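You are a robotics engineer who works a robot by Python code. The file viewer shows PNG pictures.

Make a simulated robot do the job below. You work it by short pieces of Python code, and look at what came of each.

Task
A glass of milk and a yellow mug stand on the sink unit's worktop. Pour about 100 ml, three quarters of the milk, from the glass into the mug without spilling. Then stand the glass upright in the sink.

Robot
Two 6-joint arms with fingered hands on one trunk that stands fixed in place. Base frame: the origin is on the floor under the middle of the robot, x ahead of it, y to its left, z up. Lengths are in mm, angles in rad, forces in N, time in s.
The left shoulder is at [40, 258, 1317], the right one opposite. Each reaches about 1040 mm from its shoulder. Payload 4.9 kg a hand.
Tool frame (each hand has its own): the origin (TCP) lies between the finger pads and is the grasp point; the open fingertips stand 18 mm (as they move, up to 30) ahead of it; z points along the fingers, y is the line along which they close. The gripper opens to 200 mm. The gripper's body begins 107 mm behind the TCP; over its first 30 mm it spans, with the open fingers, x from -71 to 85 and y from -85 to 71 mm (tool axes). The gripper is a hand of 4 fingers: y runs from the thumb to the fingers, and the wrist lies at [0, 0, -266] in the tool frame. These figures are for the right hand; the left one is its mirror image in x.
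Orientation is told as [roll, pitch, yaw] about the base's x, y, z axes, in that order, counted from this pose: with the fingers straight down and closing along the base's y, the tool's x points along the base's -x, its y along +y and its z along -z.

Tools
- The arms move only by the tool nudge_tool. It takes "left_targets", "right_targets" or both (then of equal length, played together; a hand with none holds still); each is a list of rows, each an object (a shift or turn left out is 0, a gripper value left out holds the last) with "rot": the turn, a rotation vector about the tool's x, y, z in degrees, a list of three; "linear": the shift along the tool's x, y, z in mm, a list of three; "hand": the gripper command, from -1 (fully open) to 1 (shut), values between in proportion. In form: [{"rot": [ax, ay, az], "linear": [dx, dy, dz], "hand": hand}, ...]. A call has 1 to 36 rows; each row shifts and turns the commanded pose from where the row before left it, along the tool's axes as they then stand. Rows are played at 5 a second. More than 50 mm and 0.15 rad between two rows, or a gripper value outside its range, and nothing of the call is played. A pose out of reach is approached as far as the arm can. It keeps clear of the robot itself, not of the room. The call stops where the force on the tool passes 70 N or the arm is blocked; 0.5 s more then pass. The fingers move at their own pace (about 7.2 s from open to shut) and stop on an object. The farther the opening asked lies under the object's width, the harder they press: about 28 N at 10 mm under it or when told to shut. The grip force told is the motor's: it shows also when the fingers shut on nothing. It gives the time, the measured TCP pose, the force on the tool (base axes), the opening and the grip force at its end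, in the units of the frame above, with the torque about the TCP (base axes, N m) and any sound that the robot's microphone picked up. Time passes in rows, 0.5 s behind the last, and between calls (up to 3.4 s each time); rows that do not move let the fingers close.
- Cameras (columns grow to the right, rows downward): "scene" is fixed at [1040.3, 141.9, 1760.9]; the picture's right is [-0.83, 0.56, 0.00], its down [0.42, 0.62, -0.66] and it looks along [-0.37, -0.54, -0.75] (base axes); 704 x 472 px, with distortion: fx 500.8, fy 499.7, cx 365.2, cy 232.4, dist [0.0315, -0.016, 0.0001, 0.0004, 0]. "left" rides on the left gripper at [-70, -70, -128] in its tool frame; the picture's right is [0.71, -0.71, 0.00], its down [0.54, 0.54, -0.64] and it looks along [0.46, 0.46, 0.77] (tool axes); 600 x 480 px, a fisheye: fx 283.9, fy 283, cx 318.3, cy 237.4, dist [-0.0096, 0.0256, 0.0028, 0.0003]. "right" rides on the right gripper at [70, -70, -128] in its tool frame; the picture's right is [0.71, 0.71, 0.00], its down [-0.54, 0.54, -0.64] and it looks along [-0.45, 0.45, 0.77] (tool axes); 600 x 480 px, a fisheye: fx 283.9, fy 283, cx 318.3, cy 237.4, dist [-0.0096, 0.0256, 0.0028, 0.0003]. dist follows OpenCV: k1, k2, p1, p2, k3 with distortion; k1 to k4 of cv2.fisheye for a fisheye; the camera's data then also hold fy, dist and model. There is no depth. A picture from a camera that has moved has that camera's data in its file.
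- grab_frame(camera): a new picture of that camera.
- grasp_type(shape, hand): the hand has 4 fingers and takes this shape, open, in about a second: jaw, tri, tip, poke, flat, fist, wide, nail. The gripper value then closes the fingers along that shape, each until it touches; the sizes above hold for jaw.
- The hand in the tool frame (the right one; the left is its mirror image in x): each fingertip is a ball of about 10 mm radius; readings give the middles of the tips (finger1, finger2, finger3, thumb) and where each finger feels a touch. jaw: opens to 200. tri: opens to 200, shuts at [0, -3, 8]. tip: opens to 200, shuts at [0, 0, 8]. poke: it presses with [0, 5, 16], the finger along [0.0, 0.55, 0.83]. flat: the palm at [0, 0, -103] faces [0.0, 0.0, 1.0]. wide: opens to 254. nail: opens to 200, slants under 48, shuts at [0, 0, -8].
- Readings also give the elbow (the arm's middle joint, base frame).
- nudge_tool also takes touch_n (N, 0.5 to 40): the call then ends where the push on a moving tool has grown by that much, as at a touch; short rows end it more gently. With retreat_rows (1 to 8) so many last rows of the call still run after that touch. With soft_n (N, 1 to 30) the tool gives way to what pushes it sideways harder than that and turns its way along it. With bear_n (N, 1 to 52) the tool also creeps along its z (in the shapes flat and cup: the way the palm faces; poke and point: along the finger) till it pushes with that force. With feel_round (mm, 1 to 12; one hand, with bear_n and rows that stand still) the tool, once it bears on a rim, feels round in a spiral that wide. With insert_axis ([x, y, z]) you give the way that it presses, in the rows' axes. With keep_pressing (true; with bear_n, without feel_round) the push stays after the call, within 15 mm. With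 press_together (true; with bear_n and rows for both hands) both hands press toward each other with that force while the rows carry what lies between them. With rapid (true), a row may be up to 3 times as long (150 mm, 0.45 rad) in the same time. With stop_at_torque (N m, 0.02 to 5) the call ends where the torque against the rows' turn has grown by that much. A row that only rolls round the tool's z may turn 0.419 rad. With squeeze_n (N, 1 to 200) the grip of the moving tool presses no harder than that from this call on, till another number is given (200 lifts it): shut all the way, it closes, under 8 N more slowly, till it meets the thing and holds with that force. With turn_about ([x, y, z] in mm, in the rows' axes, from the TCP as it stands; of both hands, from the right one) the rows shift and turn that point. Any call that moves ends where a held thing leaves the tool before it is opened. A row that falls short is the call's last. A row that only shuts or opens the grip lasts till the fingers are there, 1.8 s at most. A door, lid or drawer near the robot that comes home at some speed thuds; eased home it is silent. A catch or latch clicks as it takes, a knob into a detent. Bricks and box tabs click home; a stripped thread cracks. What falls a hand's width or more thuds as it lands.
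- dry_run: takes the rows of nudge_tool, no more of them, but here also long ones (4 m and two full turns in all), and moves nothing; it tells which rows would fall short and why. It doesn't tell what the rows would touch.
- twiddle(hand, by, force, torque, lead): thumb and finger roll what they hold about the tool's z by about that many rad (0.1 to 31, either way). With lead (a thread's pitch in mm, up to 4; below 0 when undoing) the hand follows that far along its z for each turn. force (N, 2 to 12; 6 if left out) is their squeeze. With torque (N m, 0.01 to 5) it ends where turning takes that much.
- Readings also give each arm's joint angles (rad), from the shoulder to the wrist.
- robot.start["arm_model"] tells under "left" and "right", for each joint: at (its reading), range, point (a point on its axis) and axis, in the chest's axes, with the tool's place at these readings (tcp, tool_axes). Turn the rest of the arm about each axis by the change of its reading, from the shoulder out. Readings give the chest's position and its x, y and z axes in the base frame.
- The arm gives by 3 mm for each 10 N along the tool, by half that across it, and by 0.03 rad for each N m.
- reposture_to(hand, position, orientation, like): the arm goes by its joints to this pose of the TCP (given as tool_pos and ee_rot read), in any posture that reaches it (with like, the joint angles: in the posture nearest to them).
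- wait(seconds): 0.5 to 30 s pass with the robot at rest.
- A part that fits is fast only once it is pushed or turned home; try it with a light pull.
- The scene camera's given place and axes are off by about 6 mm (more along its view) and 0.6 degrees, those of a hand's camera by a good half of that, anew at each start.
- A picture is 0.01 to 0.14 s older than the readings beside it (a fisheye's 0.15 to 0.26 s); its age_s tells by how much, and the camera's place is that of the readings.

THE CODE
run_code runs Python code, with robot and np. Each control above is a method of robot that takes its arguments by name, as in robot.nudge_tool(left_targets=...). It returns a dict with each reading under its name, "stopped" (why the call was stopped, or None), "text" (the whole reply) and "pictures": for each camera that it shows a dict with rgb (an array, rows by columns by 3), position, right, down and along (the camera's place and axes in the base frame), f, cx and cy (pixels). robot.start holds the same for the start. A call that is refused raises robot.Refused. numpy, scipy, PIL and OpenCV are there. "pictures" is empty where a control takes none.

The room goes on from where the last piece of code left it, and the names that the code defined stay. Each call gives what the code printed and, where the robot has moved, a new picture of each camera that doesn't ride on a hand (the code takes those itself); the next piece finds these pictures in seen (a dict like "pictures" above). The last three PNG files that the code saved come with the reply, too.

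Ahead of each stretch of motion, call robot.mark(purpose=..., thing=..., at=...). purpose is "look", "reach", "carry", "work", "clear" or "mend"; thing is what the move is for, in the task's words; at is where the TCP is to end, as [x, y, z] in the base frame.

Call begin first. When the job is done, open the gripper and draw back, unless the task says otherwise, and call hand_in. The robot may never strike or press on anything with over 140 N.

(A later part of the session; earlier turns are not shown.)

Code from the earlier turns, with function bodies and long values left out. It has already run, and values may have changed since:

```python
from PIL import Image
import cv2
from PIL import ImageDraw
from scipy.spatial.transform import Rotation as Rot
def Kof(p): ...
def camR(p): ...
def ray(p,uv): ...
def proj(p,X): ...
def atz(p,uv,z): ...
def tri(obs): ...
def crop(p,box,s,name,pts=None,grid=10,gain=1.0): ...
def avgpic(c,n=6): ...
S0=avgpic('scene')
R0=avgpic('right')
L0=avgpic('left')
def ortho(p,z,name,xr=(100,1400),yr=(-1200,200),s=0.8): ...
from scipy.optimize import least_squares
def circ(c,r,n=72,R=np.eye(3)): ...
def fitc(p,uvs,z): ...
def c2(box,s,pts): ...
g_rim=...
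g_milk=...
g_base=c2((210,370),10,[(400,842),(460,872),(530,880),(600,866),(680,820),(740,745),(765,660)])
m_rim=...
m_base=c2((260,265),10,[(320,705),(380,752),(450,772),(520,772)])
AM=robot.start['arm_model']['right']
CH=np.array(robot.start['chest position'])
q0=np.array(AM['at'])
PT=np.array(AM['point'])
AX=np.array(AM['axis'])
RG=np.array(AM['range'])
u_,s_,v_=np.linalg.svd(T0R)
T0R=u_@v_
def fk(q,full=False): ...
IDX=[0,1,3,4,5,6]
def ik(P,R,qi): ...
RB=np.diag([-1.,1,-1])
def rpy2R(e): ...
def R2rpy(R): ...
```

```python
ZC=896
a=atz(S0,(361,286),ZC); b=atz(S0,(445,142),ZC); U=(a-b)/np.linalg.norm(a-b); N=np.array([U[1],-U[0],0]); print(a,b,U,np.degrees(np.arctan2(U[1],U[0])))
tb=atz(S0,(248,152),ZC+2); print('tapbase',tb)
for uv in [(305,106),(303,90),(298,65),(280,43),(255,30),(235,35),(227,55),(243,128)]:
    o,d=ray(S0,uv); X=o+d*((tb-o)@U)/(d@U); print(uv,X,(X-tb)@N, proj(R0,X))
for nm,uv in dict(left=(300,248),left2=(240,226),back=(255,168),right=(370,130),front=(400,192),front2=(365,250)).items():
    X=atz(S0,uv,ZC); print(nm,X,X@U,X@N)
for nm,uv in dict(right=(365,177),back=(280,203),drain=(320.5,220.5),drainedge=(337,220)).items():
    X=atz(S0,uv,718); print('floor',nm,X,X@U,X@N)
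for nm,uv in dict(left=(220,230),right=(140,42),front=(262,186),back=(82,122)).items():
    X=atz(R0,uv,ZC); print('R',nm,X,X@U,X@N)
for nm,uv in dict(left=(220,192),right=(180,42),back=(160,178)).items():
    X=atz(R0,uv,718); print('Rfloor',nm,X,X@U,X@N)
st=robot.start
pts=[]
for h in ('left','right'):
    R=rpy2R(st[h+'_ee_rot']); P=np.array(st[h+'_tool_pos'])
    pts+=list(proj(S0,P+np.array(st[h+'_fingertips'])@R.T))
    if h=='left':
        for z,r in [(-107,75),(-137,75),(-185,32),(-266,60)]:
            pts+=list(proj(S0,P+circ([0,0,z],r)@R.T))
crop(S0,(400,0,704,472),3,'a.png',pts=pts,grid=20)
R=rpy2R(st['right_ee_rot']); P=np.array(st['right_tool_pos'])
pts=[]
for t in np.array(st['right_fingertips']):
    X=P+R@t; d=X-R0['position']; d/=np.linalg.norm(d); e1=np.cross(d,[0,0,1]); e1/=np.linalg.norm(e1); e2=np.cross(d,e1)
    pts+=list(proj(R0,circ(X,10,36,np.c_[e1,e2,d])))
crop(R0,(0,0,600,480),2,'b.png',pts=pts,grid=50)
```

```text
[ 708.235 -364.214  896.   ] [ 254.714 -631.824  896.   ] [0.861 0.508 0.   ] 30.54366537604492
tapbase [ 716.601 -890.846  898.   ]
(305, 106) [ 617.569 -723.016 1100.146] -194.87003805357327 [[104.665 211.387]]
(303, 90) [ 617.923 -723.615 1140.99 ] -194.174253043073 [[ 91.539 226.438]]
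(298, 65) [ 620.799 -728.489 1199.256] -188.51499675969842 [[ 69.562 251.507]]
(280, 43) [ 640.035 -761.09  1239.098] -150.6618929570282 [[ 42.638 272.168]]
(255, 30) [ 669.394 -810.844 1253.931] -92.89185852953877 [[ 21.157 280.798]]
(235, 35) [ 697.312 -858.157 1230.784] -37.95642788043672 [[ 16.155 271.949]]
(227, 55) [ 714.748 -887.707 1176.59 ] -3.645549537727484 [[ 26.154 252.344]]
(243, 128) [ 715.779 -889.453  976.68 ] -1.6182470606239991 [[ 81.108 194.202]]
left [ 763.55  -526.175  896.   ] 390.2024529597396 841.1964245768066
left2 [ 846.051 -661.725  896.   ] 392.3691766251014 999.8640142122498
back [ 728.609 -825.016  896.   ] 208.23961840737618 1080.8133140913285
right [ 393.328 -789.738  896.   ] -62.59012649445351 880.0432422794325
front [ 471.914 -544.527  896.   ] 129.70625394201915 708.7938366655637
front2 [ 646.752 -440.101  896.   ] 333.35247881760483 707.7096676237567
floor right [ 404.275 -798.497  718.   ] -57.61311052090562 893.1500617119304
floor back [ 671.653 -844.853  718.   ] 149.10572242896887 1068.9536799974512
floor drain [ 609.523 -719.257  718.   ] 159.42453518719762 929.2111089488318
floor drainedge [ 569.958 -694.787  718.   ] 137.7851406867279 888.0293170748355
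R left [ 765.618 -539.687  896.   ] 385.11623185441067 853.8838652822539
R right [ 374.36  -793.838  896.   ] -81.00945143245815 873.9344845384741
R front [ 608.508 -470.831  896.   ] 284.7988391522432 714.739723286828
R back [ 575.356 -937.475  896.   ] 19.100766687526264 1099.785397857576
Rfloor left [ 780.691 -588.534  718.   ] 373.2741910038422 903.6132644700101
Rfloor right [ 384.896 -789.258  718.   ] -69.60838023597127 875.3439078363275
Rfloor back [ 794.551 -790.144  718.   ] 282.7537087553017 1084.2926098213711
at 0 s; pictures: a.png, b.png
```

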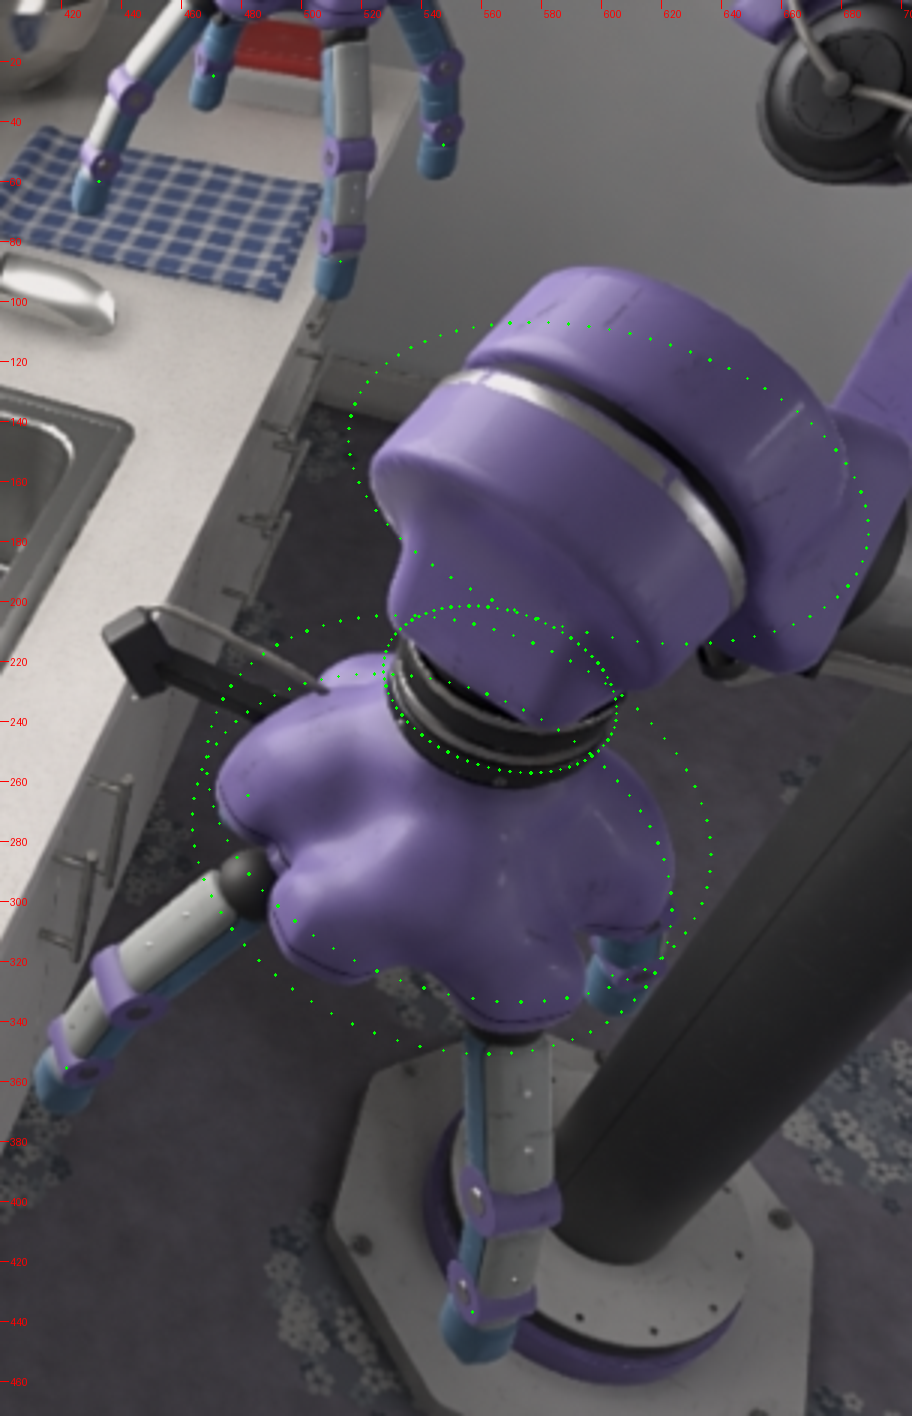

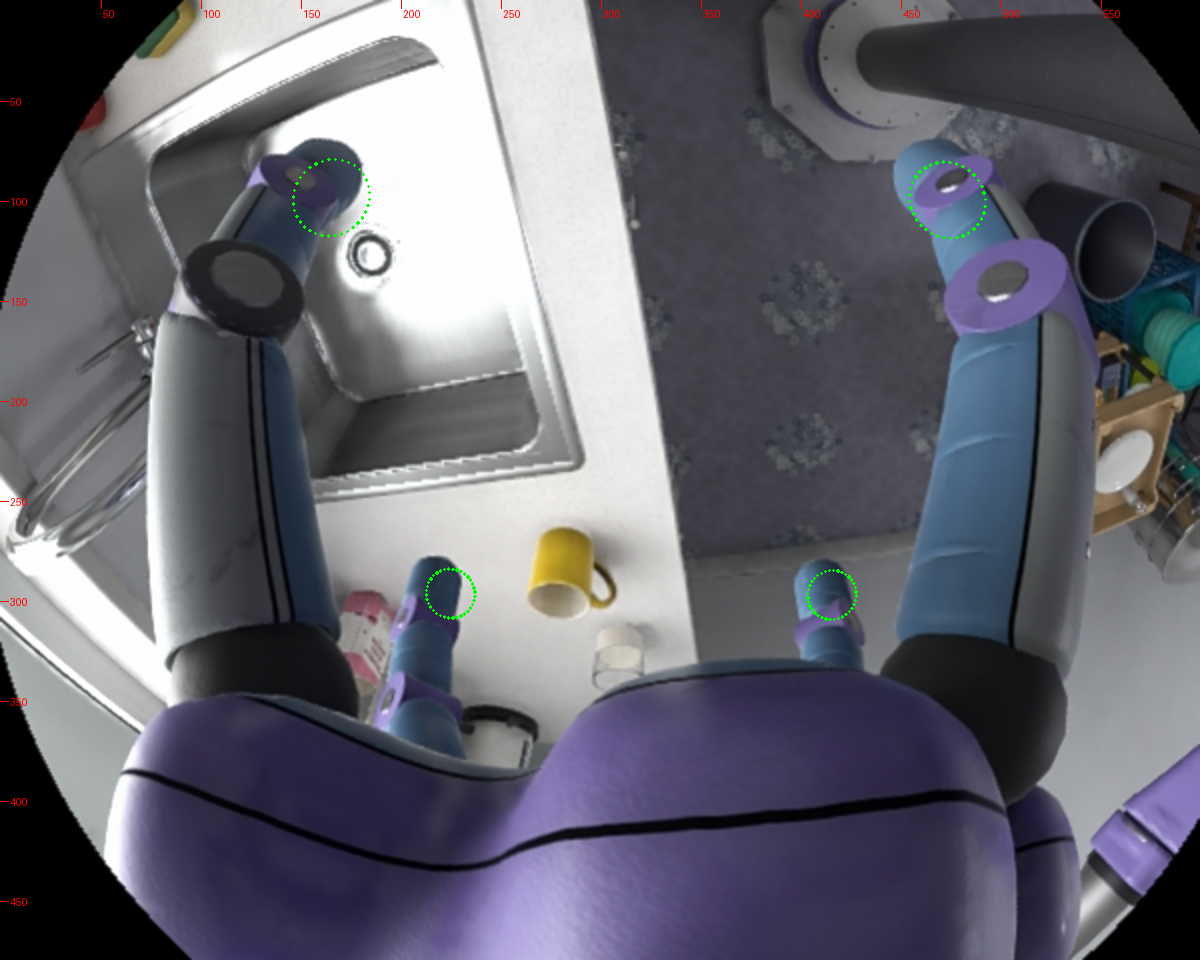

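```python
print('handle',tri([(S0,(324,333)),(R0,(305.5,298))]))
G=np.array([1013.5,-204,ZC]); M=np.array([846.5,-346.5,ZC+95.]); HG=91.
def Rgrasp(yaw,phi):
    y,p=np.radians([yaw,phi]); f=np.array([np.cos(y)*np.cos(p),np.sin(y)*np.cos(p),-np.sin(p)]); l=np.array([-np.sin(y),np.cos(y),0]); u=np.cross(f,l)
    return np.c_[(u+l)/2**.5,(u-l)/2**.5,f]
PIN=np.array([-34,-34,13.]); PHI=23; HP=48
def Rz(d): return Rot.from_euler('z',d,degrees=True).as_matrix()
def tool_from_glass(base,Rg):
    R=Rg@Rgrasp(0,PHI); return base+Rg@np.array([0,0,HP])-R@PIN,R
def seg(a,b,r,n): return [(*(np.array(a,float)*(1-t)+np.array(b,float)*t),r) for t in np.linspace(0,1,n)]
def handsph(rs=(62,62,68,68)):
    S=[]
    for (dx,dy),r in zip([(1,0),(0,1),(-1,0),(0,-1)],rs):
        rk=55+(r-55)*.53+12
        S+=seg([55*dx,55*dy,-112],[rk*dx,rk*dy,-40],14,7)+seg([rk*dx,rk*dy,-40],[r*dx,r*dy,18],11,8)+[(50*dx,50*dy,-125,25)]
    S+=[(0,0,-135,50),(0,-58,-125,30),(30,-50,-125,25),(-30,-50,-125,25),(70,-70,-133,22),(52,-52,-135,14),(0,0,-190,38),(0,0,-225,50),(0,0,-266,72)]
    return np.array(S)
TAP=np.array(sum([seg(a,b,14,6) for a,b in zip(*(lambda L:(L[:-1],L[1:]))([[617,-726,1105],[618,-726,1150],[621,-731,1199],[640,-764,1239],[669,-813,1254],[697,-860,1231],[715,-890,1177],[716,-893,900]]))],[]))
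SU0,SU1,SN0,SN1,ZS=-62,378,714,1075,716
HD=np.array([np.cos(np.radians(80)),np.sin(np.radians(80)),0])
def d_counter(X):
    u=X@U;n=X@N;z=X[:,2]-(ZC+3)
    qx=np.abs(u-(SU0+SU1)/2)-((SU1-SU0)/2-45); qy=np.abs(n-(SN0+SN1)/2)-((SN1-SN0)/2-45)
    ins=-(np.hypot(np.maximum(qx,0),np.maximum(qy,0))+np.minimum(np.maximum(qx,qy),0)-45)
    h=np.maximum(ins,575-n)
    return np.where((h>0)|(z>0),np.hypot(np.maximum(h,0),np.maximum(z,0)),np.maximum(h,z))
def d_tap(X): return (np.linalg.norm(X[:,None]-TAP[None,:,:3],axis=2)-14).min(1)
def d_mug(X):
    h=np.linalg.norm(X[:,:2]-M[:2],axis=1)-41; z=X[:,2]-M[2]
    d=np.where((h>0)|(z>0),np.hypot(np.maximum(h,0),np.maximum(z,0)),np.maximum(h,z))
    H=np.array([M+HD*a+[0,0,b] for a,b in [(45,-17),(52,-13),(60,-13),(68,-19),(73,-30),(72,-45),(62,-62),(48,-75)]])
    return np.minimum(d,(np.linalg.norm(X[:,None]-H[None],axis=2)-8).min(1))
def body(q,P,R,rs=(62,62,68,68)):
    S=handsph(rs); X=P+S[:,:3]@R.T
    _,_,pts,_=fk(q,True); A=np.array(seg(pts[5],pts[4],60,7)+seg(pts[4],pts[3],70,3))
    return np.r_[X,A[:,:3]],np.r_[S[:,3],A[:,3]]
def glasspts(base,Rg): return np.concatenate([base+circ([0,0,h],36.4+4*h/HG,36)@Rg.T for h in np.linspace(0,HG,14)])
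def clear(q,P,R,rs=(62,62,68,68)):
    X,r=body(q,P,R,rs); return [float((f(X)-r).min().round(0)) for f in (d_counter,d_tap,d_mug)]
P,R=tool_from_glass(G,Rz(3)); print(P,R2rpy(R))
sols=[]
rng=np.random.default_rng(0)
for i in range(30):
    q,e=ik(P,R,[1.1,0,0,.5,*rng.uniform(-2.8,2.8,3)])
    if e<1 and not any(np.abs(q-s).max()<.05 for s in sols): sols.append(q); print(q,e,clear(q,P,R,(92,)*4))
def pourpose(th,dirdeg,beta,lip):
    d=np.array([np.cos(np.radians(dirdeg)),np.sin(np.radians(dirdeg)),0]); T=Rot.from_rotvec(np.cross([0,0,1],d)*np.radians(th)).as_matrix()
    Rg=T@Rz(dirdeg+90-beta); base=lip-T@(d*40.4+[0,0,HG]); return base,Rg
for s in sols:
  for dirdeg,beta in [(-60,30),(-90,30),(-120,30),(-120,15),(-60,15),(-100,45)]:
    q=s; d=np.array([np.cos(np.radians(dirdeg)),np.sin(np.radians(dirdeg)),0]); print(dirdeg,beta)
    for th in (30,50,62,75):
        b,Rg=pourpose(th,dirdeg,beta,M-d*20+[0,0,27]); P,R=tool_from_glass(b,Rg); q,e=ik(P,R,q)
        if th>30: print('  ',th,q,round(e,1),clear(q,P,R),d_mug(glasspts(b,Rg)).min().round(0))
```

```text
handle (array([ 847.799, -279.027,  964.793]), [3.0, 3.0])
[1020.312 -203.643  993.34 ] [ 1.03   0.709 -1.891]
[ 1.089 -0.056  0.     0.373  0.06  -0.339  0.87 ] 1.1001489531504495e-05 [16.0, 424.0, 29.0]
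-60 30
   50 [ 0.662  0.332  0.     1.37   1.218 -1.488  1.641] 0.0 [76.0, 229.0, 4.0] 9.0
   62 [ 0.733  0.368  0.     1.231  1.405 -1.542  1.716] 0.0 [84.0, 197.0, 10.0] 16.0
   75 [ 0.817  0.393  0.     1.048  1.591 -1.598  1.773] 0.0 [93.0, 165.0, 9.0] 22.0
-90 30
   50 [ 0.624  0.114  0.     1.485  0.521 -1.404  2.154] 0.0 [76.0, 336.0, 4.0] 1.0
   62 [ 0.626  0.203  0.     1.465  0.743 -1.379  2.246] 0.0 [84.0, 296.0, 10.0] 13.0
   75 [ 0.621  0.291  0.     1.424  0.969 -1.31   2.307] 0.0 [93.0, 252.0, 9.0] 22.0
-120 30
   50 [ 0.746 -0.092  0.     1.278 -0.121 -1.442  2.706] 0.0 [76.0, 388.0, -10.0] 6.0
   62 [ 0.689 -0.027  0.     1.379  0.053 -1.396  2.776] 0.0 [84.0, 381.0, -3.0] 16.0
   75 [ 0.623  0.054  0.     1.463  0.226 -1.307  2.861] 0.0 [93.0, 361.0, 7.0] 22.0
-120 15
   50 [ 0.593 -0.06   0.     1.42  -0.159 -1.126  2.465] 0.0 [74.0, 383.0, -10.0] 6.0
   62 [ 0.546 -0.003  0.     1.479 -0.037 -1.049  2.565] 0.0 [81.0, 372.0, -3.0] 16.0
   75 [ 0.492  0.059  0.     1.522  0.068 -0.933  2.68 ] 0.0 [89.0, 356.0, 5.0] 22.0
-60 15
   50 [ 0.626  0.4    0.     1.281  1.52  -1.323  1.271] 0.0 [74.0, 182.0, -2.0] 9.0
   62 [ 0.684  0.417  0.     1.156  1.677 -1.377  1.353] 0.0 [81.0, 157.0, 5.0] 16.0
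   75 [ 0.751  0.426  0.     0.999  1.837 -1.436  1.43 ] 0.0 [89.0, 135.0, 12.0] 22.0
-100 45
   50 [ 0.804 -0.019  0.     1.282  0.253 -1.679  2.571] 0.0 [82.0, 380.0, 12.0] 0.0
   62 [ 0.789  0.076  0.     1.32   0.511 -1.681  2.653] 0.0 [90.0, 356.0, 18.0] 12.0
   75 [ 0.763  0.183  0.     1.336  0.769 -1.626  2.721] 0.0 [99.0, 303.0, 8.0] 22.0
at 0 s; pictures: none, as the robot has not moved
```

```python
qg=sols[0]; res=[]
qs=np.array([.6,.6,0,.9,1.5,-1.0,0.])
for u in (90,180,220,260,290,310):
  for n in (800,840,880,920,960,1000):
    if np.hypot(u-159,n-933)<100: continue
    for yaw in (-10,0,10,20,30,45):
        b=U*u+N*n+[0,0,ZS+2]; P,R=tool_from_glass(b,Rz(yaw)); q,e=ik(P,R,qs)
        if e<1: res.append((clear(q,P,R,(85,)*4),u,n,yaw,q))
res.sort(key=lambda r:-min(r[0]))
for r in res[:25]: print(r)
```

```text
([22.0, 139.0, 182.0], 290, 880, 30, array([ 0.526,  0.69 ,  0.   ,  0.49 ,  2.276, -1.265, -0.641]))
([21.0, 112.0, 246.0], 260, 960, 10, array([ 0.469,  0.712,  0.   ,  0.546,  2.249, -0.878, -0.646]))
([20.0, 137.0, 197.0], 290, 920, 20, array([ 0.528,  0.685,  0.   ,  0.494,  2.241, -1.066, -0.651]))
([15.0, 148.0, 223.0], 260, 920, 20, array([ 0.436,  0.728,  0.   ,  0.572,  2.307, -1.07 , -0.637]))
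([13.0, 155.0, 210.0], 260, 880, 30, array([ 0.435,  0.733,  0.   ,  0.567,  2.346, -1.269, -0.628]))
([12.0, 129.0, 223.0], 290, 960, 10, array([ 0.568,  0.669,  0.   ,  0.453,  2.192, -0.877, -0.673]))
([10.0, 129.0, 164.0], 310, 880, 30, array([ 0.6  ,  0.66 ,  0.   ,  0.413,  2.233, -1.265, -0.663]))
([0.0, 168.0, 199.0], 260, 840, 30, array([ 0.199,  0.766,  0.   ,  0.881,  2.377, -1.103, -0.577]))
([0.0, 166.0, 205.0], 260, 880, 20, array([ 0.204,  0.76 ,  0.   ,  0.883,  2.32 , -0.906, -0.57 ]))
([-0.0, 148.0, 222.0], 260, 920, 10, array([ 0.232,  0.742,  0.   ,  0.868,  2.228, -0.717, -0.542]))
([0.0, 113.0, 249.0], 260, 960, 0, array([ 0.291,  0.712,  0.   ,  0.824,  2.092, -0.54 , -0.486]))
([-0.0, 153.0, 170.0], 290, 840, 30, array([ 0.276,  0.717,  0.   ,  0.838,  2.295, -1.104, -0.557]))
([-0.0, 128.0, 181.0], 310, 920, 20, array([ 0.602,  0.656,  0.   ,  0.416,  2.202, -1.068, -0.677]))
([-1.0, 151.0, 177.0], 290, 880, 20, array([ 0.281,  0.712,  0.   ,  0.84 ,  2.234, -0.908, -0.548]))
([-1.0, 147.0, 197.0], 290, 920, 10, array([ 0.31 ,  0.694,  0.   ,  0.82 ,  2.141, -0.719, -0.521]))
([-1.0, 128.0, 228.0], 290, 960, 0, array([ 0.371,  0.664,  0.   ,  0.767,  2.012, -0.542, -0.474]))
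([-1.0, 144.0, 150.0], 310, 840, 30, array([ 0.329,  0.686,  0.   ,  0.803,  2.245, -1.105, -0.549]))
([-1.0, 143.0, 159.0], 310, 880, 20, array([ 0.334,  0.68 ,  0.   ,  0.804,  2.183, -0.909, -0.54 ]))
([-3.0, 156.0, 209.0], 260, 800, 45, array([ 0.331,  0.738,  0.   ,  0.722,  2.403, -1.481, -0.572]))
([-3.0, 141.0, 181.0], 290, 800, 45, array([ 0.412,  0.693,  0.   ,  0.665,  2.331, -1.479, -0.57 ]))
([-3.0, 132.0, 161.0], 310, 800, 45, array([ 0.47 ,  0.662,  0.   ,  0.615,  2.285, -1.477, -0.575]))
([-8.0, 139.0, 182.0], 310, 920, 10, array([ 0.364,  0.662,  0.   ,  0.78 ,  2.091, -0.72 , -0.516]))
([-8.0, 124.0, 209.0], 310, 960, 10, array([ 0.656,  0.639,  0.   ,  0.352,  2.167, -0.883, -0.717]))
([-12.0, 177.0, 202.0], 260, 880, 10, array([ 0.071,  0.766,  0.   ,  1.082,  2.195, -0.585, -0.486]))
([-12.0, 113.0, 255.0], 260, 960, -10, array([ 0.212,  0.687,  0.   ,  0.98 ,  1.625, -0.28 , -0.068]))
at 0 s; pictures: none, as the robot has not moved
```

```python
Pg,Rg_=tool_from_glass(G,Rz(3))
Ppre=Pg+Rz(3)@[-95,0,85]; qpre,e=ik(Ppre,Rg_,qg); print(Ppre,qpre,e,clear(qpre,Ppre,Rg_,(110,)*4))
Rl=rpy2R(st['left_ee_rot']); Sl=handsph((110,)*4); Sl[:,0]*=-1; XL=np.array(st['left_tool_pos'])+Sl[:,:3]@Rl.T
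P00=np.array(st['right_tool_pos'])
for t in np.linspace(0,1,21):
    q=q0*(1-t)+qpre*t; P,R=fk(q); X,r=body(q,P,R,(110,)*4)
    dl=(np.linalg.norm(X[:,None]-XL[None],axis=2)-r[:,None]-Sl[None,:,3]).min()
    dv=(Ppre-P00)/np.linalg.norm(Ppre-P00)
    print(round(t,2),P.round(),R[:,2].round(2),clear(q,P,R,(110,)*4),round(dl),np.linalg.norm(np.cross(P-P00,dv)).round())
def row(P0,R0_,P1,R1,hand=None):
    d=dict(linear=(R0_.T@(P1-P0)).tolist(),rot=np.degrees(Rot.from_matrix(R0_.T@R1).as_rotvec()).tolist())
    if hand is not None: d['hand']=float(hand)
    return d
R00=rpy2R(st['right_ee_rot'])
print(robot.dry_run(right_targets=[row(P00,R00,Ppre,Rg_)])['text'])
print(robot.dry_run(right_targets=[row(P00,R00,Ppre,Rg_),row(Ppre,Rg_,Pg,Rg_)])['text'])
```

```text
[ 925.442 -208.615 1078.34 ] [ 0.698 -0.072  0.     1.284  0.23  -0.95   0.999] 3.100928872046245e-06 [90.0, 424.0, 31.0]
0.0 [ 378. -431. 1294.] [ 0.  0. -1.] [366.0, 278.0, 439.0] 336 2.0
0.05 [ 417. -411. 1296.] [ 0.13  0.17 -0.98] [346.0, 293.0, 406.0] 302 16.0
0.1 [ 456. -390. 1307.] [ 0.25  0.34 -0.91] [337.0, 284.0, 392.0] 274 42.0
0.15 [ 493. -371. 1326.] [ 0.36  0.5  -0.79] [342.0, 283.0, 397.0] 255 74.0
0.2 [ 527. -358. 1352.] [ 0.45  0.63 -0.63] [357.0, 289.0, 375.0] 246 111.0
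0.25 [ 560. -352. 1383.] [ 0.53  0.72 -0.44] [379.0, 296.0, 362.0] 246 151.0
0.3 [ 589. -355. 1416.] [ 0.59  0.77 -0.24] [341.0, 289.0, 365.0] 252 191.0
0.35 [ 617. -367. 1447.] [ 0.64  0.77 -0.03] [304.0, 261.0, 378.0] 244 230.0
0.4 [ 644. -387. 1473.] [0.68 0.72 0.17] [269.0, 231.0, 396.0] 239 264.0
0.45 [ 671. -414. 1490.] [0.71 0.62 0.33] [235.0, 201.0, 411.0] 241 294.0
0.5 [ 699. -445. 1495.] [0.74 0.49 0.46] [204.0, 174.0, 399.0] 249 318.0
0.55 [ 728. -475. 1488.] [0.77 0.34 0.54] [176.0, 153.0, 379.0] 264 335.0
0.6 [ 758. -502. 1466.] [0.8  0.19 0.57] [151.0, 141.0, 354.0] 281 344.0
0.65 [ 790. -520. 1433.] [0.84 0.04 0.55] [131.0, 140.0, 324.0] 295 344.0
0.7 [ 822. -525. 1388.] [ 0.88 -0.09  0.48] [117.0, 154.0, 289.0] 300 334.0
0.75 [ 854. -515. 1335.] [ 0.91 -0.18  0.36] [110.0, 180.0, 243.0] 277 313.0
0.8 [ 883. -487. 1277.] [ 0.95 -0.22  0.22] [112.0, 217.0, 190.0] 247 278.0
0.85 [ 907. -441. 1219.] [ 0.97 -0.22  0.06] [115.0, 261.0, 134.0] 206 230.0
0.9 [ 923. -378. 1164.] [ 0.98 -0.17 -0.1 ] [122.0, 311.0, 90.0] 156 167.0
0.95 [ 930. -299. 1117.] [ 0.96 -0.08 -0.25] [123.0, 366.0, 52.0] 104 90.0
1.0 [ 925. -209. 1078.] [ 0.92  0.05 -0.39] [90.0, 424.0, 31.0] 50 0.0
right hand would fall short: row 1 (row 1: joint 2 at its end (1 is at the shoulder); short by 321.0 mm and 1.082 rad; another posture of the arm reaches the last pose)
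right fingertips at the last pose, as now bent (base frame): [[959.0, -130.0, 1146.0], [967.0, -284.0, 1146.0], [907.0, -287.0, 1004.0], [898.0, -132.0, 1004.0]]
right hand would fall short: row 1, 2 (row 1: joint 2 at its end (1 is at the shoulder); short by 321.0 mm and 1.082 rad; another posture of the arm reaches the last pose)
right fingertips at the last pose, as now bent (base frame): [[1054.0, -125.0, 1061.0], [1062.0, -279.0, 1061.0], [1002.0, -282.0, 919.0], [993.0, -127.0, 919.0]]
at 0 s; pictures: scene
```

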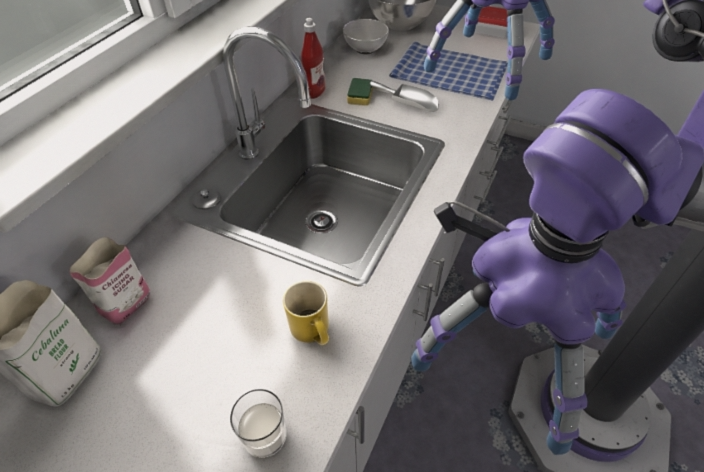

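```python
Ppre=np.array([905,-228,1130.]); qpre,e=ik(Ppre,Rg_,qg); print(qpre,e,clear(qpre,Ppre,Rg_,(110,)*4))
X,r=body(qpre,Ppre,Rg_,(110,)*4); print((np.linalg.norm(X[:,None]-XL[None],axis=2)-r[:,None]-Sl[None,:,3]).min())
robot.mark(purpose='reach',thing='glass of milk',at=Pg.tolist())
try:
    r=robot.reposture_to(hand='right',position=Ppre.tolist(),orientation=R2rpy(Rg_).tolist(),like=qpre.tolist()); print(r['text'])
    R1=avgpic('right'); S1=avgpic('scene'); r1=r
    pts=np.r_[circ(G+[0,0,HG],39.4),circ(G,36.4),circ(M,36.5)]
    crop(R1,(0,0,600,480),2,'a.png',pts=proj(R1,pts),grid=50)
except robot.Refused as e: print('refused',e)
```

```text
[ 0.701 -0.038  0.     1.422  0.321 -1.119  1.041] 3.412839479160935e-06 [141.0, 407.0, 53.0]
61.55948445919779
refused it found no way there; nothing moved
at 0 s; pictures: scene
```

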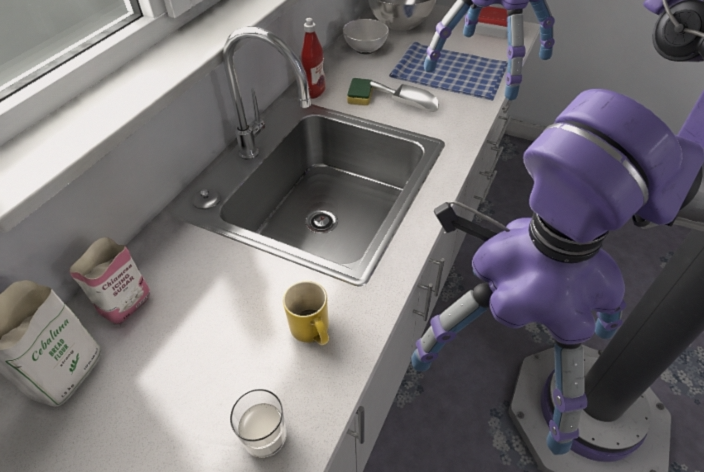

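```python
from scipy.optimize import minimize
def rodr(a,t):
    a=a/np.linalg.norm(a); K=np.array([[0,-a[2],a[1]],[a[2],0,-a[0]],[-a[1],a[0],0]])
    return np.eye(3)+np.sin(t)[:,None,None]*K+(1-np.cos(t))[:,None,None]*(K@K)
def fkv(Q):
    R=np.tile(np.eye(3),(len(Q),1,1)); t=np.zeros((len(Q),3))
    for i in IDX:
        Ri=rodr(AX[i],Q[:,i]-q0[i]); t=t+np.einsum('nij,nj->ni',R,PT[i]-Ri@PT[i]); R=R@Ri
    return R@np.array(AM['tcp'])+t+CH,R
def ang(Ra,Rb): return np.arccos(np.clip((np.einsum('...ij,...ij->...',Ra,Rb)-1)/2,-1,1))
def ev(x):
    q=np.zeros(7); q[IDX]=x; t=np.linspace(0,1,21)[:,None]; P,R=fkv(q0*(1-t)+q*t)
    v=P[-1]-P[0]; s=np.clip((P-P[0])@v/(v@v),0,1); dev=np.linalg.norm(P-P[0]-s[:,None]*v,axis=1).max()
    sink=min(P[0,2],P[-1,2])-P[:,2].min()
    L=np.linalg.norm(np.diff(P,axis=0),axis=1).sum()+np.linalg.norm(P[-1]-Ppre); A=ang(R[1:],R[:-1]).sum()+ang(R[-1],Rg_)
    return L,A,dev,sink,P[-1],R[-1],q
def cost(x):
    L,A,dev,sink,*_=ev(x); return L+120*A+.3*max(0,dev-150)**2+.5*max(0,sink-25)**2
out=[]
for i in range(14):
    bnds=[(-.6,1.5),(0,1.15),(.8,2.35),(-2.2,2.6),(-2.5,-.6),(-2.6,2.6)]
    s=minimize(cost,[rng.uniform(*b) for b in bnds],bounds=bnds,method='L-BFGS-B'); out.append((s.fun,s.x))
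out.sort(key=lambda a:a[0])
for f,x in out[:14]:
    L,A,dev,sink,P,R,q=ev(x); print(round(f),round(L),round(A,2),round(dev),round(sink),P.round(),R[:,2].round(2),q)
```

```text
1297 712 4.88 51 8 [ 612. -379. 1163.] [-0.89 -0.32 -0.33] [-0.394  1.15   0.     2.03  -1.821 -0.6    2.6  ]
1297 712 4.88 51 8 [ 612. -379. 1163.] [-0.89 -0.32 -0.33] [-0.394  1.15   0.     2.03  -1.821 -0.6    2.6  ]
1308 702 5.05 76 0 [ 728. -352. 1200.] [-0.73  0.35 -0.59] [ 0.198  0.     0.     1.674 -2.2   -0.6    0.947]
1308 702 5.05 76 0 [ 728. -352. 1200.] [-0.73  0.35 -0.59] [ 0.198  0.     0.     1.674 -2.2   -0.6    0.947]
1308 702 5.05 76 0 [ 728. -352. 1200.] [-0.73  0.35 -0.59] [ 0.198  0.     0.     1.674 -2.2   -0.6    0.947]
1308 702 5.05 76 0 [ 728. -352. 1200.] [-0.73  0.35 -0.59] [ 0.198  0.     0.     1.674 -2.2   -0.6    0.947]
1308 702 5.05 76 0 [ 728. -352. 1200.] [-0.73  0.35 -0.59] [ 0.198  0.     0.     1.674 -2.2   -0.6    0.947]
1308 702 5.05 76 0 [ 728. -352. 1200.] [-0.73  0.35 -0.59] [ 0.198  0.     0.     1.674 -2.2   -0.6    0.947]
1308 702 5.05 76 0 [ 728. -352. 1200.] [-0.73  0.35 -0.59] [ 0.198  0.     0.     1.674 -2.2   -0.6    0.947]
1308 702 5.05 76 0 [ 728. -352. 1200.] [-0.73  0.35 -0.59] [ 0.198  0.     0.     1.674 -2.2   -0.6    0.947]
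1321 710 5.09 50 1 [ 632. -408. 1182.] [-0.88 -0.31 -0.36] [-0.326  1.15   0.     1.959 -1.883 -0.6    1.648]
1321 710 5.09 50 1 [ 632. -408. 1182.] [-0.88 -0.31 -0.36] [-0.326  1.15   0.     1.959 -1.883 -0.6    1.648]
1533 872 5.42 151 29 [ 635. -291. 1318.] [-0.96 -0.28 -0.09] [ 0.07   1.15   0.     2.35   0.335 -0.6    1.695]
1533 872 5.42 151 29 [ 635. -292. 1318.] [-0.96 -0.28 -0.1 ] [ 0.071  1.15   0.     2.35   0.332 -0.6    1.708]
at 0 s; pictures: none, as the robot has not moved
```

```python
def ev(x):
    q=np.zeros(7); q[IDX]=x; t=np.linspace(0,1,21)[:,None]; P,R=fkv(q0*(1-t)+q*t); P2,R2=fkv(q*(1-t)+qpre*t)
    v=P[-1]-P[0]; s=np.clip((P-P[0])@v/(v@v),0,1); dev=np.linalg.norm(P-P[0]-s[:,None]*v,axis=1).max()
    sink=min(P[0,2],P[-1,2])-P[:,2].min()
    PP=np.r_[P,P2[1:]]; RR=np.r_[R,R2[1:]]
    L=np.linalg.norm(np.diff(PP,axis=0),axis=1).sum()+.05*max(0,1128-PP[:,2].min())**2; A=ang(RR[1:],RR[:-1]).sum()
    return L,A,dev,sink,P[-1],R[-1]@T0R,q
def cost(x):
    L,A,dev,sink,_,_,q=ev(x); return L+120*A+.3*max(0,dev-140)**2+.5*max(0,sink-20)**2+40*(np.abs(q-q0).sum()+np.abs(q-qpre).sum())
out=[]
for i in range(14):
    bnds=[(-.6,1.5),(-.1,1.15),(.8,2.35),(-2.2,2.6),(-2.5,-.6),(-2.6,2.6)]
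    s=minimize(cost,[rng.uniform(*b) for b in bnds],bounds=bnds,method='L-BFGS-B'); out.append((s.fun,s.x))
out.sort(key=lambda a:a[0])
for f,x in out[:14]:
    L,A,dev,sink,P,R,q=ev(x); print(round(f),round(L),round(A,2),round(dev),round(sink),P.round(),R[:,2].round(2),q)
qm=ev(out[0][1])[-1]
def dleft(q,P,R,rs):
    X,r=body(q,P,R,rs); return round((np.linalg.norm(X[:,None]-XL[None],axis=2)-r[:,None]-Sl[None,:,3]).min())
for a,b in ((q0,qm),(qm,qpre)):
  for t in np.linspace(0,1,11):
    q=a*(1-t)+b*t; P,R=fk(q); print(round(t,2),P.round(),R[:,2].round(2),clear(q,P,R,(110,)*4),dleft(q,P,R,(110,)*4))
```

```text
1638 784 4.13 128 0 [ 799. -351. 1184.] [ 0.83 -0.49  0.27] [ 0.362 -0.1    0.     1.624 -1.346 -0.6    1.752]
1638 784 4.13 128 0 [ 799. -351. 1184.] [ 0.83 -0.49  0.27] [ 0.362 -0.1    0.     1.624 -1.346 -0.6    1.752]
1638 784 4.13 128 0 [ 799. -351. 1184.] [ 0.83 -0.49  0.27] [ 0.362 -0.1    0.     1.624 -1.346 -0.6    1.752]
1638 784 4.13 128 0 [ 799. -351. 1184.] [ 0.83 -0.49  0.27] [ 0.362 -0.1    0.     1.624 -1.346 -0.6    1.752]
1638 783 4.13 128 0 [ 799. -351. 1184.] [ 0.83 -0.49  0.27] [ 0.363 -0.1    0.     1.623 -1.348 -0.6    1.752]
1638 784 4.13 128 0 [ 799. -351. 1183.] [ 0.83 -0.49  0.27] [ 0.362 -0.1    0.     1.623 -1.346 -0.6    1.752]
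1638 783 4.13 127 0 [ 798. -351. 1185.] [ 0.83 -0.49  0.27] [ 0.362 -0.1    0.     1.625 -1.35  -0.6    1.752]
1638 783 4.13 127 0 [ 798. -351. 1183.] [ 0.83 -0.49  0.27] [ 0.36  -0.1    0.     1.624 -1.354 -0.6    1.752]
1638 785 4.12 132 0 [ 803. -349. 1182.] [ 0.83 -0.49  0.26] [ 0.37  -0.1    0.     1.619 -1.303 -0.6    1.752]
1638 783 4.14 125 0 [ 800. -351. 1191.] [ 0.82 -0.49  0.28] [ 0.372 -0.1    0.     1.622 -1.36  -0.6    1.752]
1639 784 4.13 129 0 [ 789. -352. 1178.] [ 0.83 -0.49  0.26] [ 0.334 -0.1    0.     1.656 -1.319 -0.6    1.752]
1920 1014 4.19 146 23 [ 653. -245. 1391.] [0.89 0.22 0.4 ] [ 0.267  0.326  0.     2.284  0.477 -0.6    1.041]
1920 1013 4.15 146 24 [ 647. -244. 1383.] [0.89 0.24 0.38] [ 0.244  0.375  0.     2.3    0.495 -0.6    1.041]
1924 1050 3.76 144 7 [ 622. -319. 1234.] [0.98 0.16 0.13] [-0.183  1.074  0.     2.35  -0.243 -0.6    1.752]
0.0 [ 378. -431. 1294.] [ 0.  0. -1.] [366.0, 278.0, 439.0] 336
0.1 [ 456. -414. 1276.] [ 0.23  0.21 -0.95] [320.0, 264.0, 374.0] 276
0.2 [ 530. -390. 1275.] [ 0.43  0.42 -0.8 ] [296.0, 243.0, 344.0] 227
0.3 [ 597. -368. 1287.] [ 0.6   0.57 -0.56] [294.0, 247.0, 285.0] 196
0.4 [ 655. -356. 1306.] [ 0.72  0.64 -0.27] [256.0, 229.0, 247.0] 192
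0.5 [ 702. -357. 1324.] [0.8  0.6  0.02] [182.0, 194.0, 238.0] 154
0.6 [ 741. -367. 1330.] [0.85 0.45 0.27] [122.0, 187.0, 239.0] 153
0.7 [ 770. -381. 1318.] [0.87 0.23 0.43] [91.0, 213.0, 210.0] 166
0.8 [ 790. -389. 1287.] [ 0.88 -0.03  0.48] [83.0, 260.0, 174.0] 180
0.9 [ 800. -381. 1239.] [ 0.86 -0.28  0.42] [109.0, 268.0, 133.0] 166
1.0 [ 799. -351. 1184.] [ 0.83 -0.49  0.27] [159.0, 288.0, 83.0] 124
0.0 [ 799. -351. 1184.] [ 0.83 -0.49  0.27] [159.0, 288.0, 83.0] 124
0.1 [ 811. -357. 1175.] [ 0.84 -0.51  0.2 ] [163.0, 291.0, 77.0] 113
0.2 [ 824. -359. 1165.] [ 0.85 -0.51  0.12] [161.0, 299.0, 69.0] 103
0.3 [ 837. -357. 1155.] [ 0.87 -0.5   0.04] [150.0, 310.0, 58.0] 94
0.4 [ 850. -350. 1145.] [ 0.88 -0.46 -0.04] [141.0, 326.0, 51.0] 86
0.5 [ 863. -339. 1136.] [ 0.9  -0.41 -0.12] [133.0, 346.0, 52.0] 78
0.6 [ 875. -324. 1129.] [ 0.92 -0.35 -0.2 ] [127.0, 365.0, 56.0] 72
0.7 [ 886. -305. 1124.] [ 0.93 -0.27 -0.26] [125.0, 385.0, 52.0] 67
0.8 [ 895. -282. 1122.] [ 0.93 -0.17 -0.32] [126.0, 408.0, 48.0] 63
0.9 [ 901. -256. 1124.] [ 0.93 -0.07 -0.36] [132.0, 408.0, 46.0] 62
1.0 [ 905. -228. 1130.] [ 0.92  0.05 -0.39] [141.0, 407.0, 53.0] 62
at 0 s; pictures: none, as the robot has not moved
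```

```python
L,A,dev,sink,Pm,Rm,qm=ev(np.array([0.44,-0.12,1.58,-1.12,-0.62,1.72])); print(L,A,dev,sink,Pm)
print([clear(q,*fk(q),(110,)*4) for q in [q0*(1-t)+qm*t for t in np.linspace(0,1,11)]])
robot.mark(purpose='reach',thing='glass of milk',at=Pg.tolist())
try:
    r=robot.reposture_to(hand='right',position=Pm.tolist(),orientation=R2rpy(Rm).tolist(),like=qm.tolist()); print(r['text']); last=r
except robot.Refused as e: print('refused',e)
```

```text
796.1973185752804 4.103935698348009 151.15460214071976 0.0 [ 828.674 -334.642 1189.141]
[[366.0, 278.0, 439.0], [322.0, 268.0, 376.0], [304.0, 253.0, 354.0], [309.0, 255.0, 294.0], [255.0, 231.0, 265.0], [183.0, 193.0, 266.0], [124.0, 183.0, 269.0], [93.0, 209.0, 233.0], [90.0, 264.0, 194.0], [114.0, 285.0, 148.0], [176.0, 328.0, 100.0]]
refused it found no way there; nothing moved
at 0 s; pictures: scene
```

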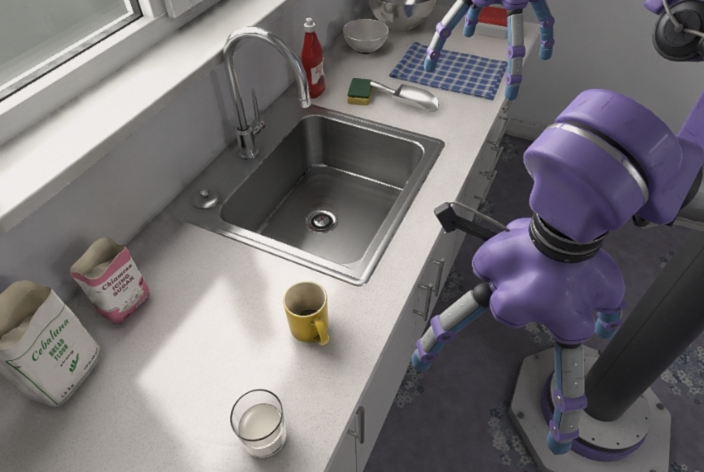

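```python
cands=[]
for q2 in (0.0,0.2,0.4,0.6,0.8,1.0,1.2):
  for sg in (-1,1):
    best=None
    for i in range(3):
        bnds=[(-.6,1.5),(q2,q2+1e-3),(.8,2.3),(-2.2,2.6),(-2.5,-.5) if sg<0 else (.5,2.5),(-2.6,2.6)]
        s=minimize(cost,[rng.uniform(*b) for b in bnds],bounds=bnds,method='L-BFGS-B')
        if best is None or s.fun<best.fun: best=s
    L,A,dev,sink,P,R,q=ev(best.x)
    qq=[q0*(1-t)+q*t for t in np.linspace(0,1,11)]
    W=np.array([fk(a,True)[2][5] for a in qq]); v=W[-1]-W[0]; wd=np.linalg.norm(np.cross(W-W[0],v/np.linalg.norm(v)),axis=1).max()
    print(round(best.fun),round(L),round(A,2),round(dev),round(wd),round(sink),P.round(),R[:,2].round(2),q,np.min([clear(a,*fk(a),(110,)*4) for a in qq],0)); cands.append((best.fun,q))
    print('    ',robot.dry_run(right_targets=[row(P00,R00,P,R)])['text'].split('\n')[0])
```

```text
1622 780 4.06 114 167 0 [ 794. -369. 1183.] [ 0.85 -0.42  0.32] [ 0.322  0.     0.     1.648 -1.364 -0.5    1.752] [ 80. 184.  78.]
     right hand would fall short: row 1 (row 1: the arm can't take that pose from this posture; short by 371.0 mm and 2.112 rad; another posture of the arm reaches the last pose)
1539 703 3.97 73 188 0 [ 777. -205. 1154.] [0.82 0.2  0.54] [ 0.251  0.001  0.     1.521 -0.628  0.5    1.041] [ 57. 154.  92.]
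     right hand would fall short: row 1 (row 1: the arm can't take that pose from this posture; short by 393.0 mm and 1.99 rad; another posture of the arm reaches the last pose)
1690 839 4.14 112 144 0 [ 782. -440. 1205.] [ 0.82 -0.4   0.41] [ 0.312  0.2    0.     1.641 -1.417 -0.5    1.752] [ 71. 176. 104.]
     right hand would fall short: row 1 (row 1: the arm can't take that pose from this posture; short by 360.0 mm and 2.094 rad; another posture of the arm reaches the last pose)
1547 729 3.84 77 164 0 [ 789. -270. 1159.] [0.83 0.28 0.49] [ 0.286  0.2    0.     1.501 -0.707  0.5    1.232] [ 51. 141.  89.]
     right hand would fall short: row 1 (row 1: the arm can't take that pose from this posture; short by 372.0 mm and 1.868 rad; another posture of the arm reaches the last pose)
1762 906 4.1 140 105 0 [ 742. -472. 1219.] [ 0.85 -0.34  0.4 ] [ 0.194  0.4    0.     1.793 -1.142 -0.5    1.752] [ 71. 156. 151.]
     right hand would fall short: row 1 (row 1: the arm can't take that pose from this posture; short by 330.0 mm and 2.112 rad; another posture of the arm reaches the last pose)
1567 757 3.79 71 143 0 [ 776. -324. 1169.] [0.79 0.4  0.46] [ 0.295  0.4    0.     1.471 -0.758  0.638  1.348] [ 41. 117.  83.]
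     right hand would fall short: row 1 (row 1: the arm can't take that pose from this posture; short by 352.0 mm and 1.798 rad; another posture of the arm reaches the last pose)
1826 957 4.13 141 79 0 [ 706. -475. 1240.] [ 0.87 -0.23  0.44] [ 0.078  0.6    0.     1.9   -1.141 -0.5    1.752] [ 75. 147. 188.]
     right hand would fall short: row 1 (row 1: the arm can't take that pose from this posture; short by 297.0 mm and 2.025 rad; another posture of the arm reaches the last pose)
1591 782 3.77 63 125 0 [ 746. -369. 1181.] [0.73 0.56 0.4 ] [ 0.288  0.6    0.     1.441 -0.793  0.847  1.413] [58. 91. 96.]
     right hand would fall short: row 1 (row 1: the arm can't take that pose from this posture; short by 318.0 mm and 1.693 rad; another posture of the arm reaches the last pose)
1933 1048 3.92 148 45 22 [ 640. -267. 1381.] [0.89 0.33 0.31] [ 0.21   0.8    0.     2.3    0.483 -0.5    1.275] [110. 278. 344.]
     right hand would fall short: row 1 (row 1: the arm can't take that pose from this posture; short by 244.0 mm and 1.676 rad; another posture of the arm reaches the last pose)
1616 807 3.76 56 105 0 [ 707. -406. 1194.] [0.66 0.69 0.29] [ 0.266  0.8    0.     1.43  -0.83   1.041  1.47 ] [103.  68. 121.]
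     right hand would fall short: row 1 (row 1: the arm can't take that pose from this posture; short by 279.0 mm and 1.571 rad; another posture of the arm reaches the last pose)
1885 1021 3.75 143 51 3 [ 632. -323. 1231.] [0.97 0.18 0.16] [-0.164  1.     0.     2.3   -0.295 -0.5    1.752] [152. 278. 196.]
     right hand would fall short: row 1 (row 1: the arm can't take that pose from this posture; short by 240.0 mm and 1.745 rad; another posture of the arm reaches the last pose)
1642 831 3.75 51 87 0 [ 664. -435. 1206.] [0.59 0.8  0.13] [ 0.23   1.     0.     1.432 -0.863  1.221  1.51 ] [159.  52. 171.]
     right hand would fall short: row 1 (row 1: the arm can't take that pose from this posture; short by 238.0 mm and 1.396 rad; another posture of the arm reaches the last pose)
1903 1052 3.67 143 40 2 [ 639. -316. 1243.] [0.97 0.25 0.06] [-0.124  1.2    0.     2.3   -0.066 -0.5    1.752] [210. 278. 207.]
     right hand would fall short: row 1 (row 1: the arm can't take that pose from this posture; short by 236.0 mm and 1.588 rad; another posture of the arm reaches the last pose)
1668 852 3.75 46 70 0 [ 620. -456. 1220.] [ 0.51  0.86 -0.05] [ 0.185  1.2    0.     1.441 -0.891  1.385  1.532] [201.  61. 232.]
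     right hand would fall short: row 1 (row 1: the arm can't take that pose from this posture; short by 196.0 mm and 1.204 rad; another posture of the arm reaches the last pose)
at 0 s; pictures: scene
```

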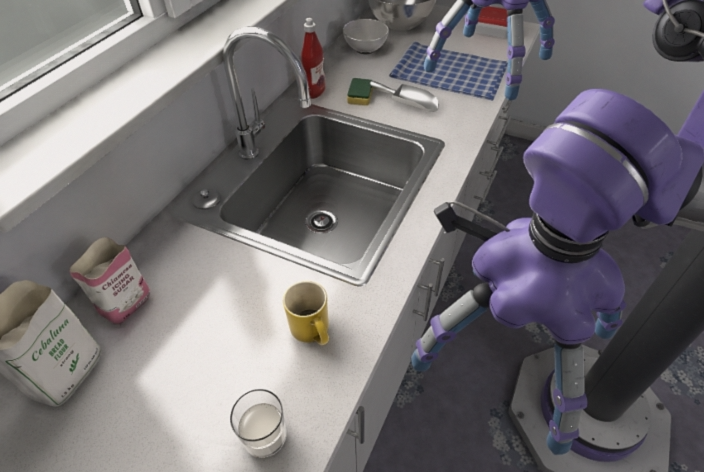

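```python
def tryrep(q):
    global last,cmdP,cmdR
    P,R=fk(q)
    try:
        r=robot.reposture_to(hand='right',position=P.tolist(),orientation=R2rpy(R).tolist(),like=list(map(float,q))); print(r['text']); last=r; cmdP,cmdR=P,R; return True
    except robot.Refused as e: print('refused',q,e); return False
robot.mark(purpose='reach',thing='glass of milk',at=Pg.tolist())
for i in (0,2,10,12):
    if tryrep(cands[i][1]): print(i); break
```

```text
refused [ 0.322  0.     0.     1.648 -1.364 -0.5    1.752] it found no way there; nothing moved
refused [ 0.312  0.2    0.     1.641 -1.417 -0.5    1.752] it found no way there; nothing moved
refused [-0.164  1.     0.     2.3   -0.295 -0.5    1.752] it found no way there; nothing moved
time: 5.8
left_tool_pos: [737.3, 0.6, 1252.8]
left_ee_rot: [0.001, -0.002, -0.409]
left_wrist_force: [0.1, -0.2, 0.4]
left_ft_torque: [0.0, -0.04, -0.01]
left_gripper_width: 199.8
left_finger_force: 0.0
left_shape: jaw
left_fingertips: [[-110.0, -0.2, 8.5], [-0.3, 110.6, 8.0], [109.8, -0.2, 8.7], [-0.2, -110.1, 7.9]]
left_joint angles: [1.649, -0.347, 0.0, 0.37, 1.178, -2.702, 2.67]
left_elbow: [388.6, 133.6, 1375.6]
right_tool_pos: [638.7, -316.7, 1243.1]
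right_ee_rot: [1.64, 0.271, -1.3]
right_wrist_force: [-0.3, -0.3, 0.8]
right_ft_torque: [0.02, 0.0, 0.0]
right_gripper_width: 199.9
right_finger_force: 0.1
right_shape: jaw
right_fingertips: [[109.3, -0.1, 8.6], [0.3, 108.7, 7.5], [-108.5, 0.0, 8.2], [-0.6, -110.6, 8.0]]
right_joint angles: [-0.393, 1.927, 0.0, 2.302, -0.515, -0.925, 2.962]
right_elbow: [119.0, -606.8, 1423.4]
chest position: [-0.9, -0.6, 1316.5]
chest axes: [[1.0, 0.0, 0.0001], [0.0, 1.0, 0.0002], [-0.0001, -0.0002, 1.0]]
12
at 6 s; pictures: scene
```

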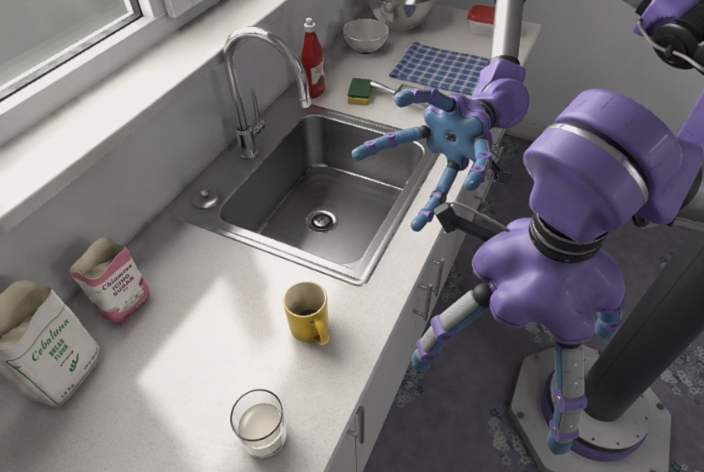

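```python
qc=np.array(last['right_joint angles']); print(fk(qc)[0])
def ev(x):
    q=np.zeros(7); q[IDX]=x; t=np.linspace(0,1,21)[:,None]; P,R=fkv(qc*(1-t)+q*t); P2,R2=fkv(q*(1-t)+qpre*t)
    v=P[-1]-P[0]; s=np.clip((P-P[0])@v/(v@v),0,1); dev=np.linalg.norm(P-P[0]-s[:,None]*v,axis=1).max()
    sink=min(P[0,2],P[-1,2])-P[:,2].min()
    PP=np.r_[P,P2[1:]]; RR=np.r_[R,R2[1:]]
    L=np.linalg.norm(np.diff(PP,axis=0),axis=1).sum()+.05*max(0,1128-PP[:,2].min())**2; A=ang(RR[1:],RR[:-1]).sum()
    return L,A,dev,sink,P[-1],R[-1]@T0R,q
print(ev(qpre[IDX])[:4])
for t in np.linspace(0,1,11):
    q=qc*(1-t)+qpre*t; P,R=fk(q); print(round(t,2),P.round(),R[:,2].round(2),clear(q,P,R,(110,)*4),dleft(q,P,R,(110,)*4))
cands=[]
for q2 in (-0.1,0.0,0.2,0.4,0.6,0.8,1.0,1.2):
    best=None
    for i in range(3):
        bnds=[(-.6,1.5),(q2,q2+1e-3),(.8,2.4),(-2.2,2.6),(-2.5,-.5),(-2.6,2.6)]
        s=minimize(cost,[rng.uniform(*b) for b in bnds],bounds=bnds,method='L-BFGS-B')
        if best is None or s.fun<best.fun: best=s
    L,A,dev,sink,P,R,q=ev(best.x)
    qq=[qc*(1-t)+q*t for t in np.linspace(0,1,11)]
    print(round(best.fun),round(L),round(A,2),round(dev),round(sink),P.round(),R[:,2].round(2),q,np.min([clear(a,*fk(a),(110,)*4) for a in qq],0)); cands.append((best.fun,q))
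print(robot.dry_run(right_targets=[row(cmdP,cmdR,Ppre,Rg_)])['text'])
R1=avgpic('right'); S1=avgpic('scene'); r1=last
pts=np.r_[circ(G+[0,0,HG],39.4),circ(G,36.4),circ(M,36.5)]
crop(R1,(0,0,600,480),2,'a.png',pts=proj(R1,pts),grid=50)
```

```text
[ 637.677 -315.803 1242.129]
(np.float64(958.2344679036468), np.float64(1.9029746217379897), np.float64(338.537150144222), np.float64(30.773876930008555))
0.0 [ 638. -316. 1242.] [0.97 0.25 0.07] [228.0, 288.0, 207.0] 111
0.1 [ 663. -407. 1288.] [0.98 0.04 0.19] [266.0, 209.0, 213.0] 192
0.2 [ 674. -495. 1309.] [ 0.95 -0.17  0.25] [271.0, 137.0, 247.0] 278
0.3 [ 678. -570. 1303.] [ 0.9  -0.36  0.24] [257.0, 69.0, 278.0] 321
0.4 [ 685. -622. 1274.] [ 0.85 -0.49  0.17] [194.0, 15.0, 288.0] 352
0.5 [ 702. -645. 1229.] [ 0.82 -0.57  0.06] [140.0, 4.0, 267.0] 363
0.6 [ 732. -632. 1177.] [ 0.81 -0.57 -0.08] [103.0, 34.0, 220.0] 338
0.7 [ 775. -582. 1132.] [ 0.84 -0.51 -0.21] [89.0, 101.0, 140.0] 294
0.8 [ 825. -494. 1104.] [ 0.87 -0.37 -0.32] [95.0, 201.0, 36.0] 233
0.9 [ 872. -374. 1102.] [ 0.91 -0.18 -0.38] [110.0, 317.0, 21.0] 154
1.0 [ 905. -228. 1130.] [ 0.92  0.05 -0.39] [141.0, 407.0, 53.0] 62
1032 473 1.34 84 20 [ 654. -312. 1217.] [ 0.94 -0.26  0.24] [-0.018 -0.099  0.     2.226 -0.459 -0.5    1.041] [113. 206. 153.]
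1022 474 1.29 83 20 [ 659. -313. 1218.] [ 0.95 -0.2   0.24] [-0.011  0.001  0.     2.224 -0.362 -0.516  1.041] [111. 206. 152.]
1021 484 1.22 82 17 [ 667. -319. 1218.] [ 0.97 -0.11  0.21] [ 0.002  0.2    0.     2.219 -0.188 -0.559  1.046] [110. 203. 149.]
1032 500 1.2 75 12 [ 677. -333. 1216.] [ 0.98 -0.04  0.19] [ 0.013  0.4    0.     2.192 -0.076 -0.559  1.132] [106. 201. 146.]
1051 524 1.22 70 9 [ 696. -354. 1213.] [0.99 0.05 0.15] [ 0.038  0.6    0.     2.124  0.073 -0.502  1.173] [ 98. 193. 135.]
1075 550 1.24 59 8 [ 706. -379. 1215.] [0.99 0.1  0.07] [ 0.059  0.8    0.     2.082  0.279 -0.5    1.216] [108. 183. 136.]
1108 577 1.27 39 7 [ 700. -397. 1223.] [0.99 0.12 0.01] [ 0.031  1.     0.     2.092  0.321 -0.5    1.367] [151. 185. 149.]
1154 611 1.3 23 5 [ 686. -397. 1232.] [ 0.99  0.12 -0.05] [-0.012  1.2    0.     2.146  0.321 -0.558  1.582] [212. 196. 166.]
right hand would fall short: row 1 (row 1: joint 6 at its end (1 is at the shoulder); short by 299.0 mm and 0.75 rad; another posture of the arm reaches the last pose)
right fingertips at the last pose, as now bent (base frame): [[938.0, -149.0, 1198.0], [946.0, -303.0, 1198.0], [886.0, -306.0, 1056.0], [878.0, -152.0, 1055.0]]
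at 6 s; pictures: scene, a.png
```

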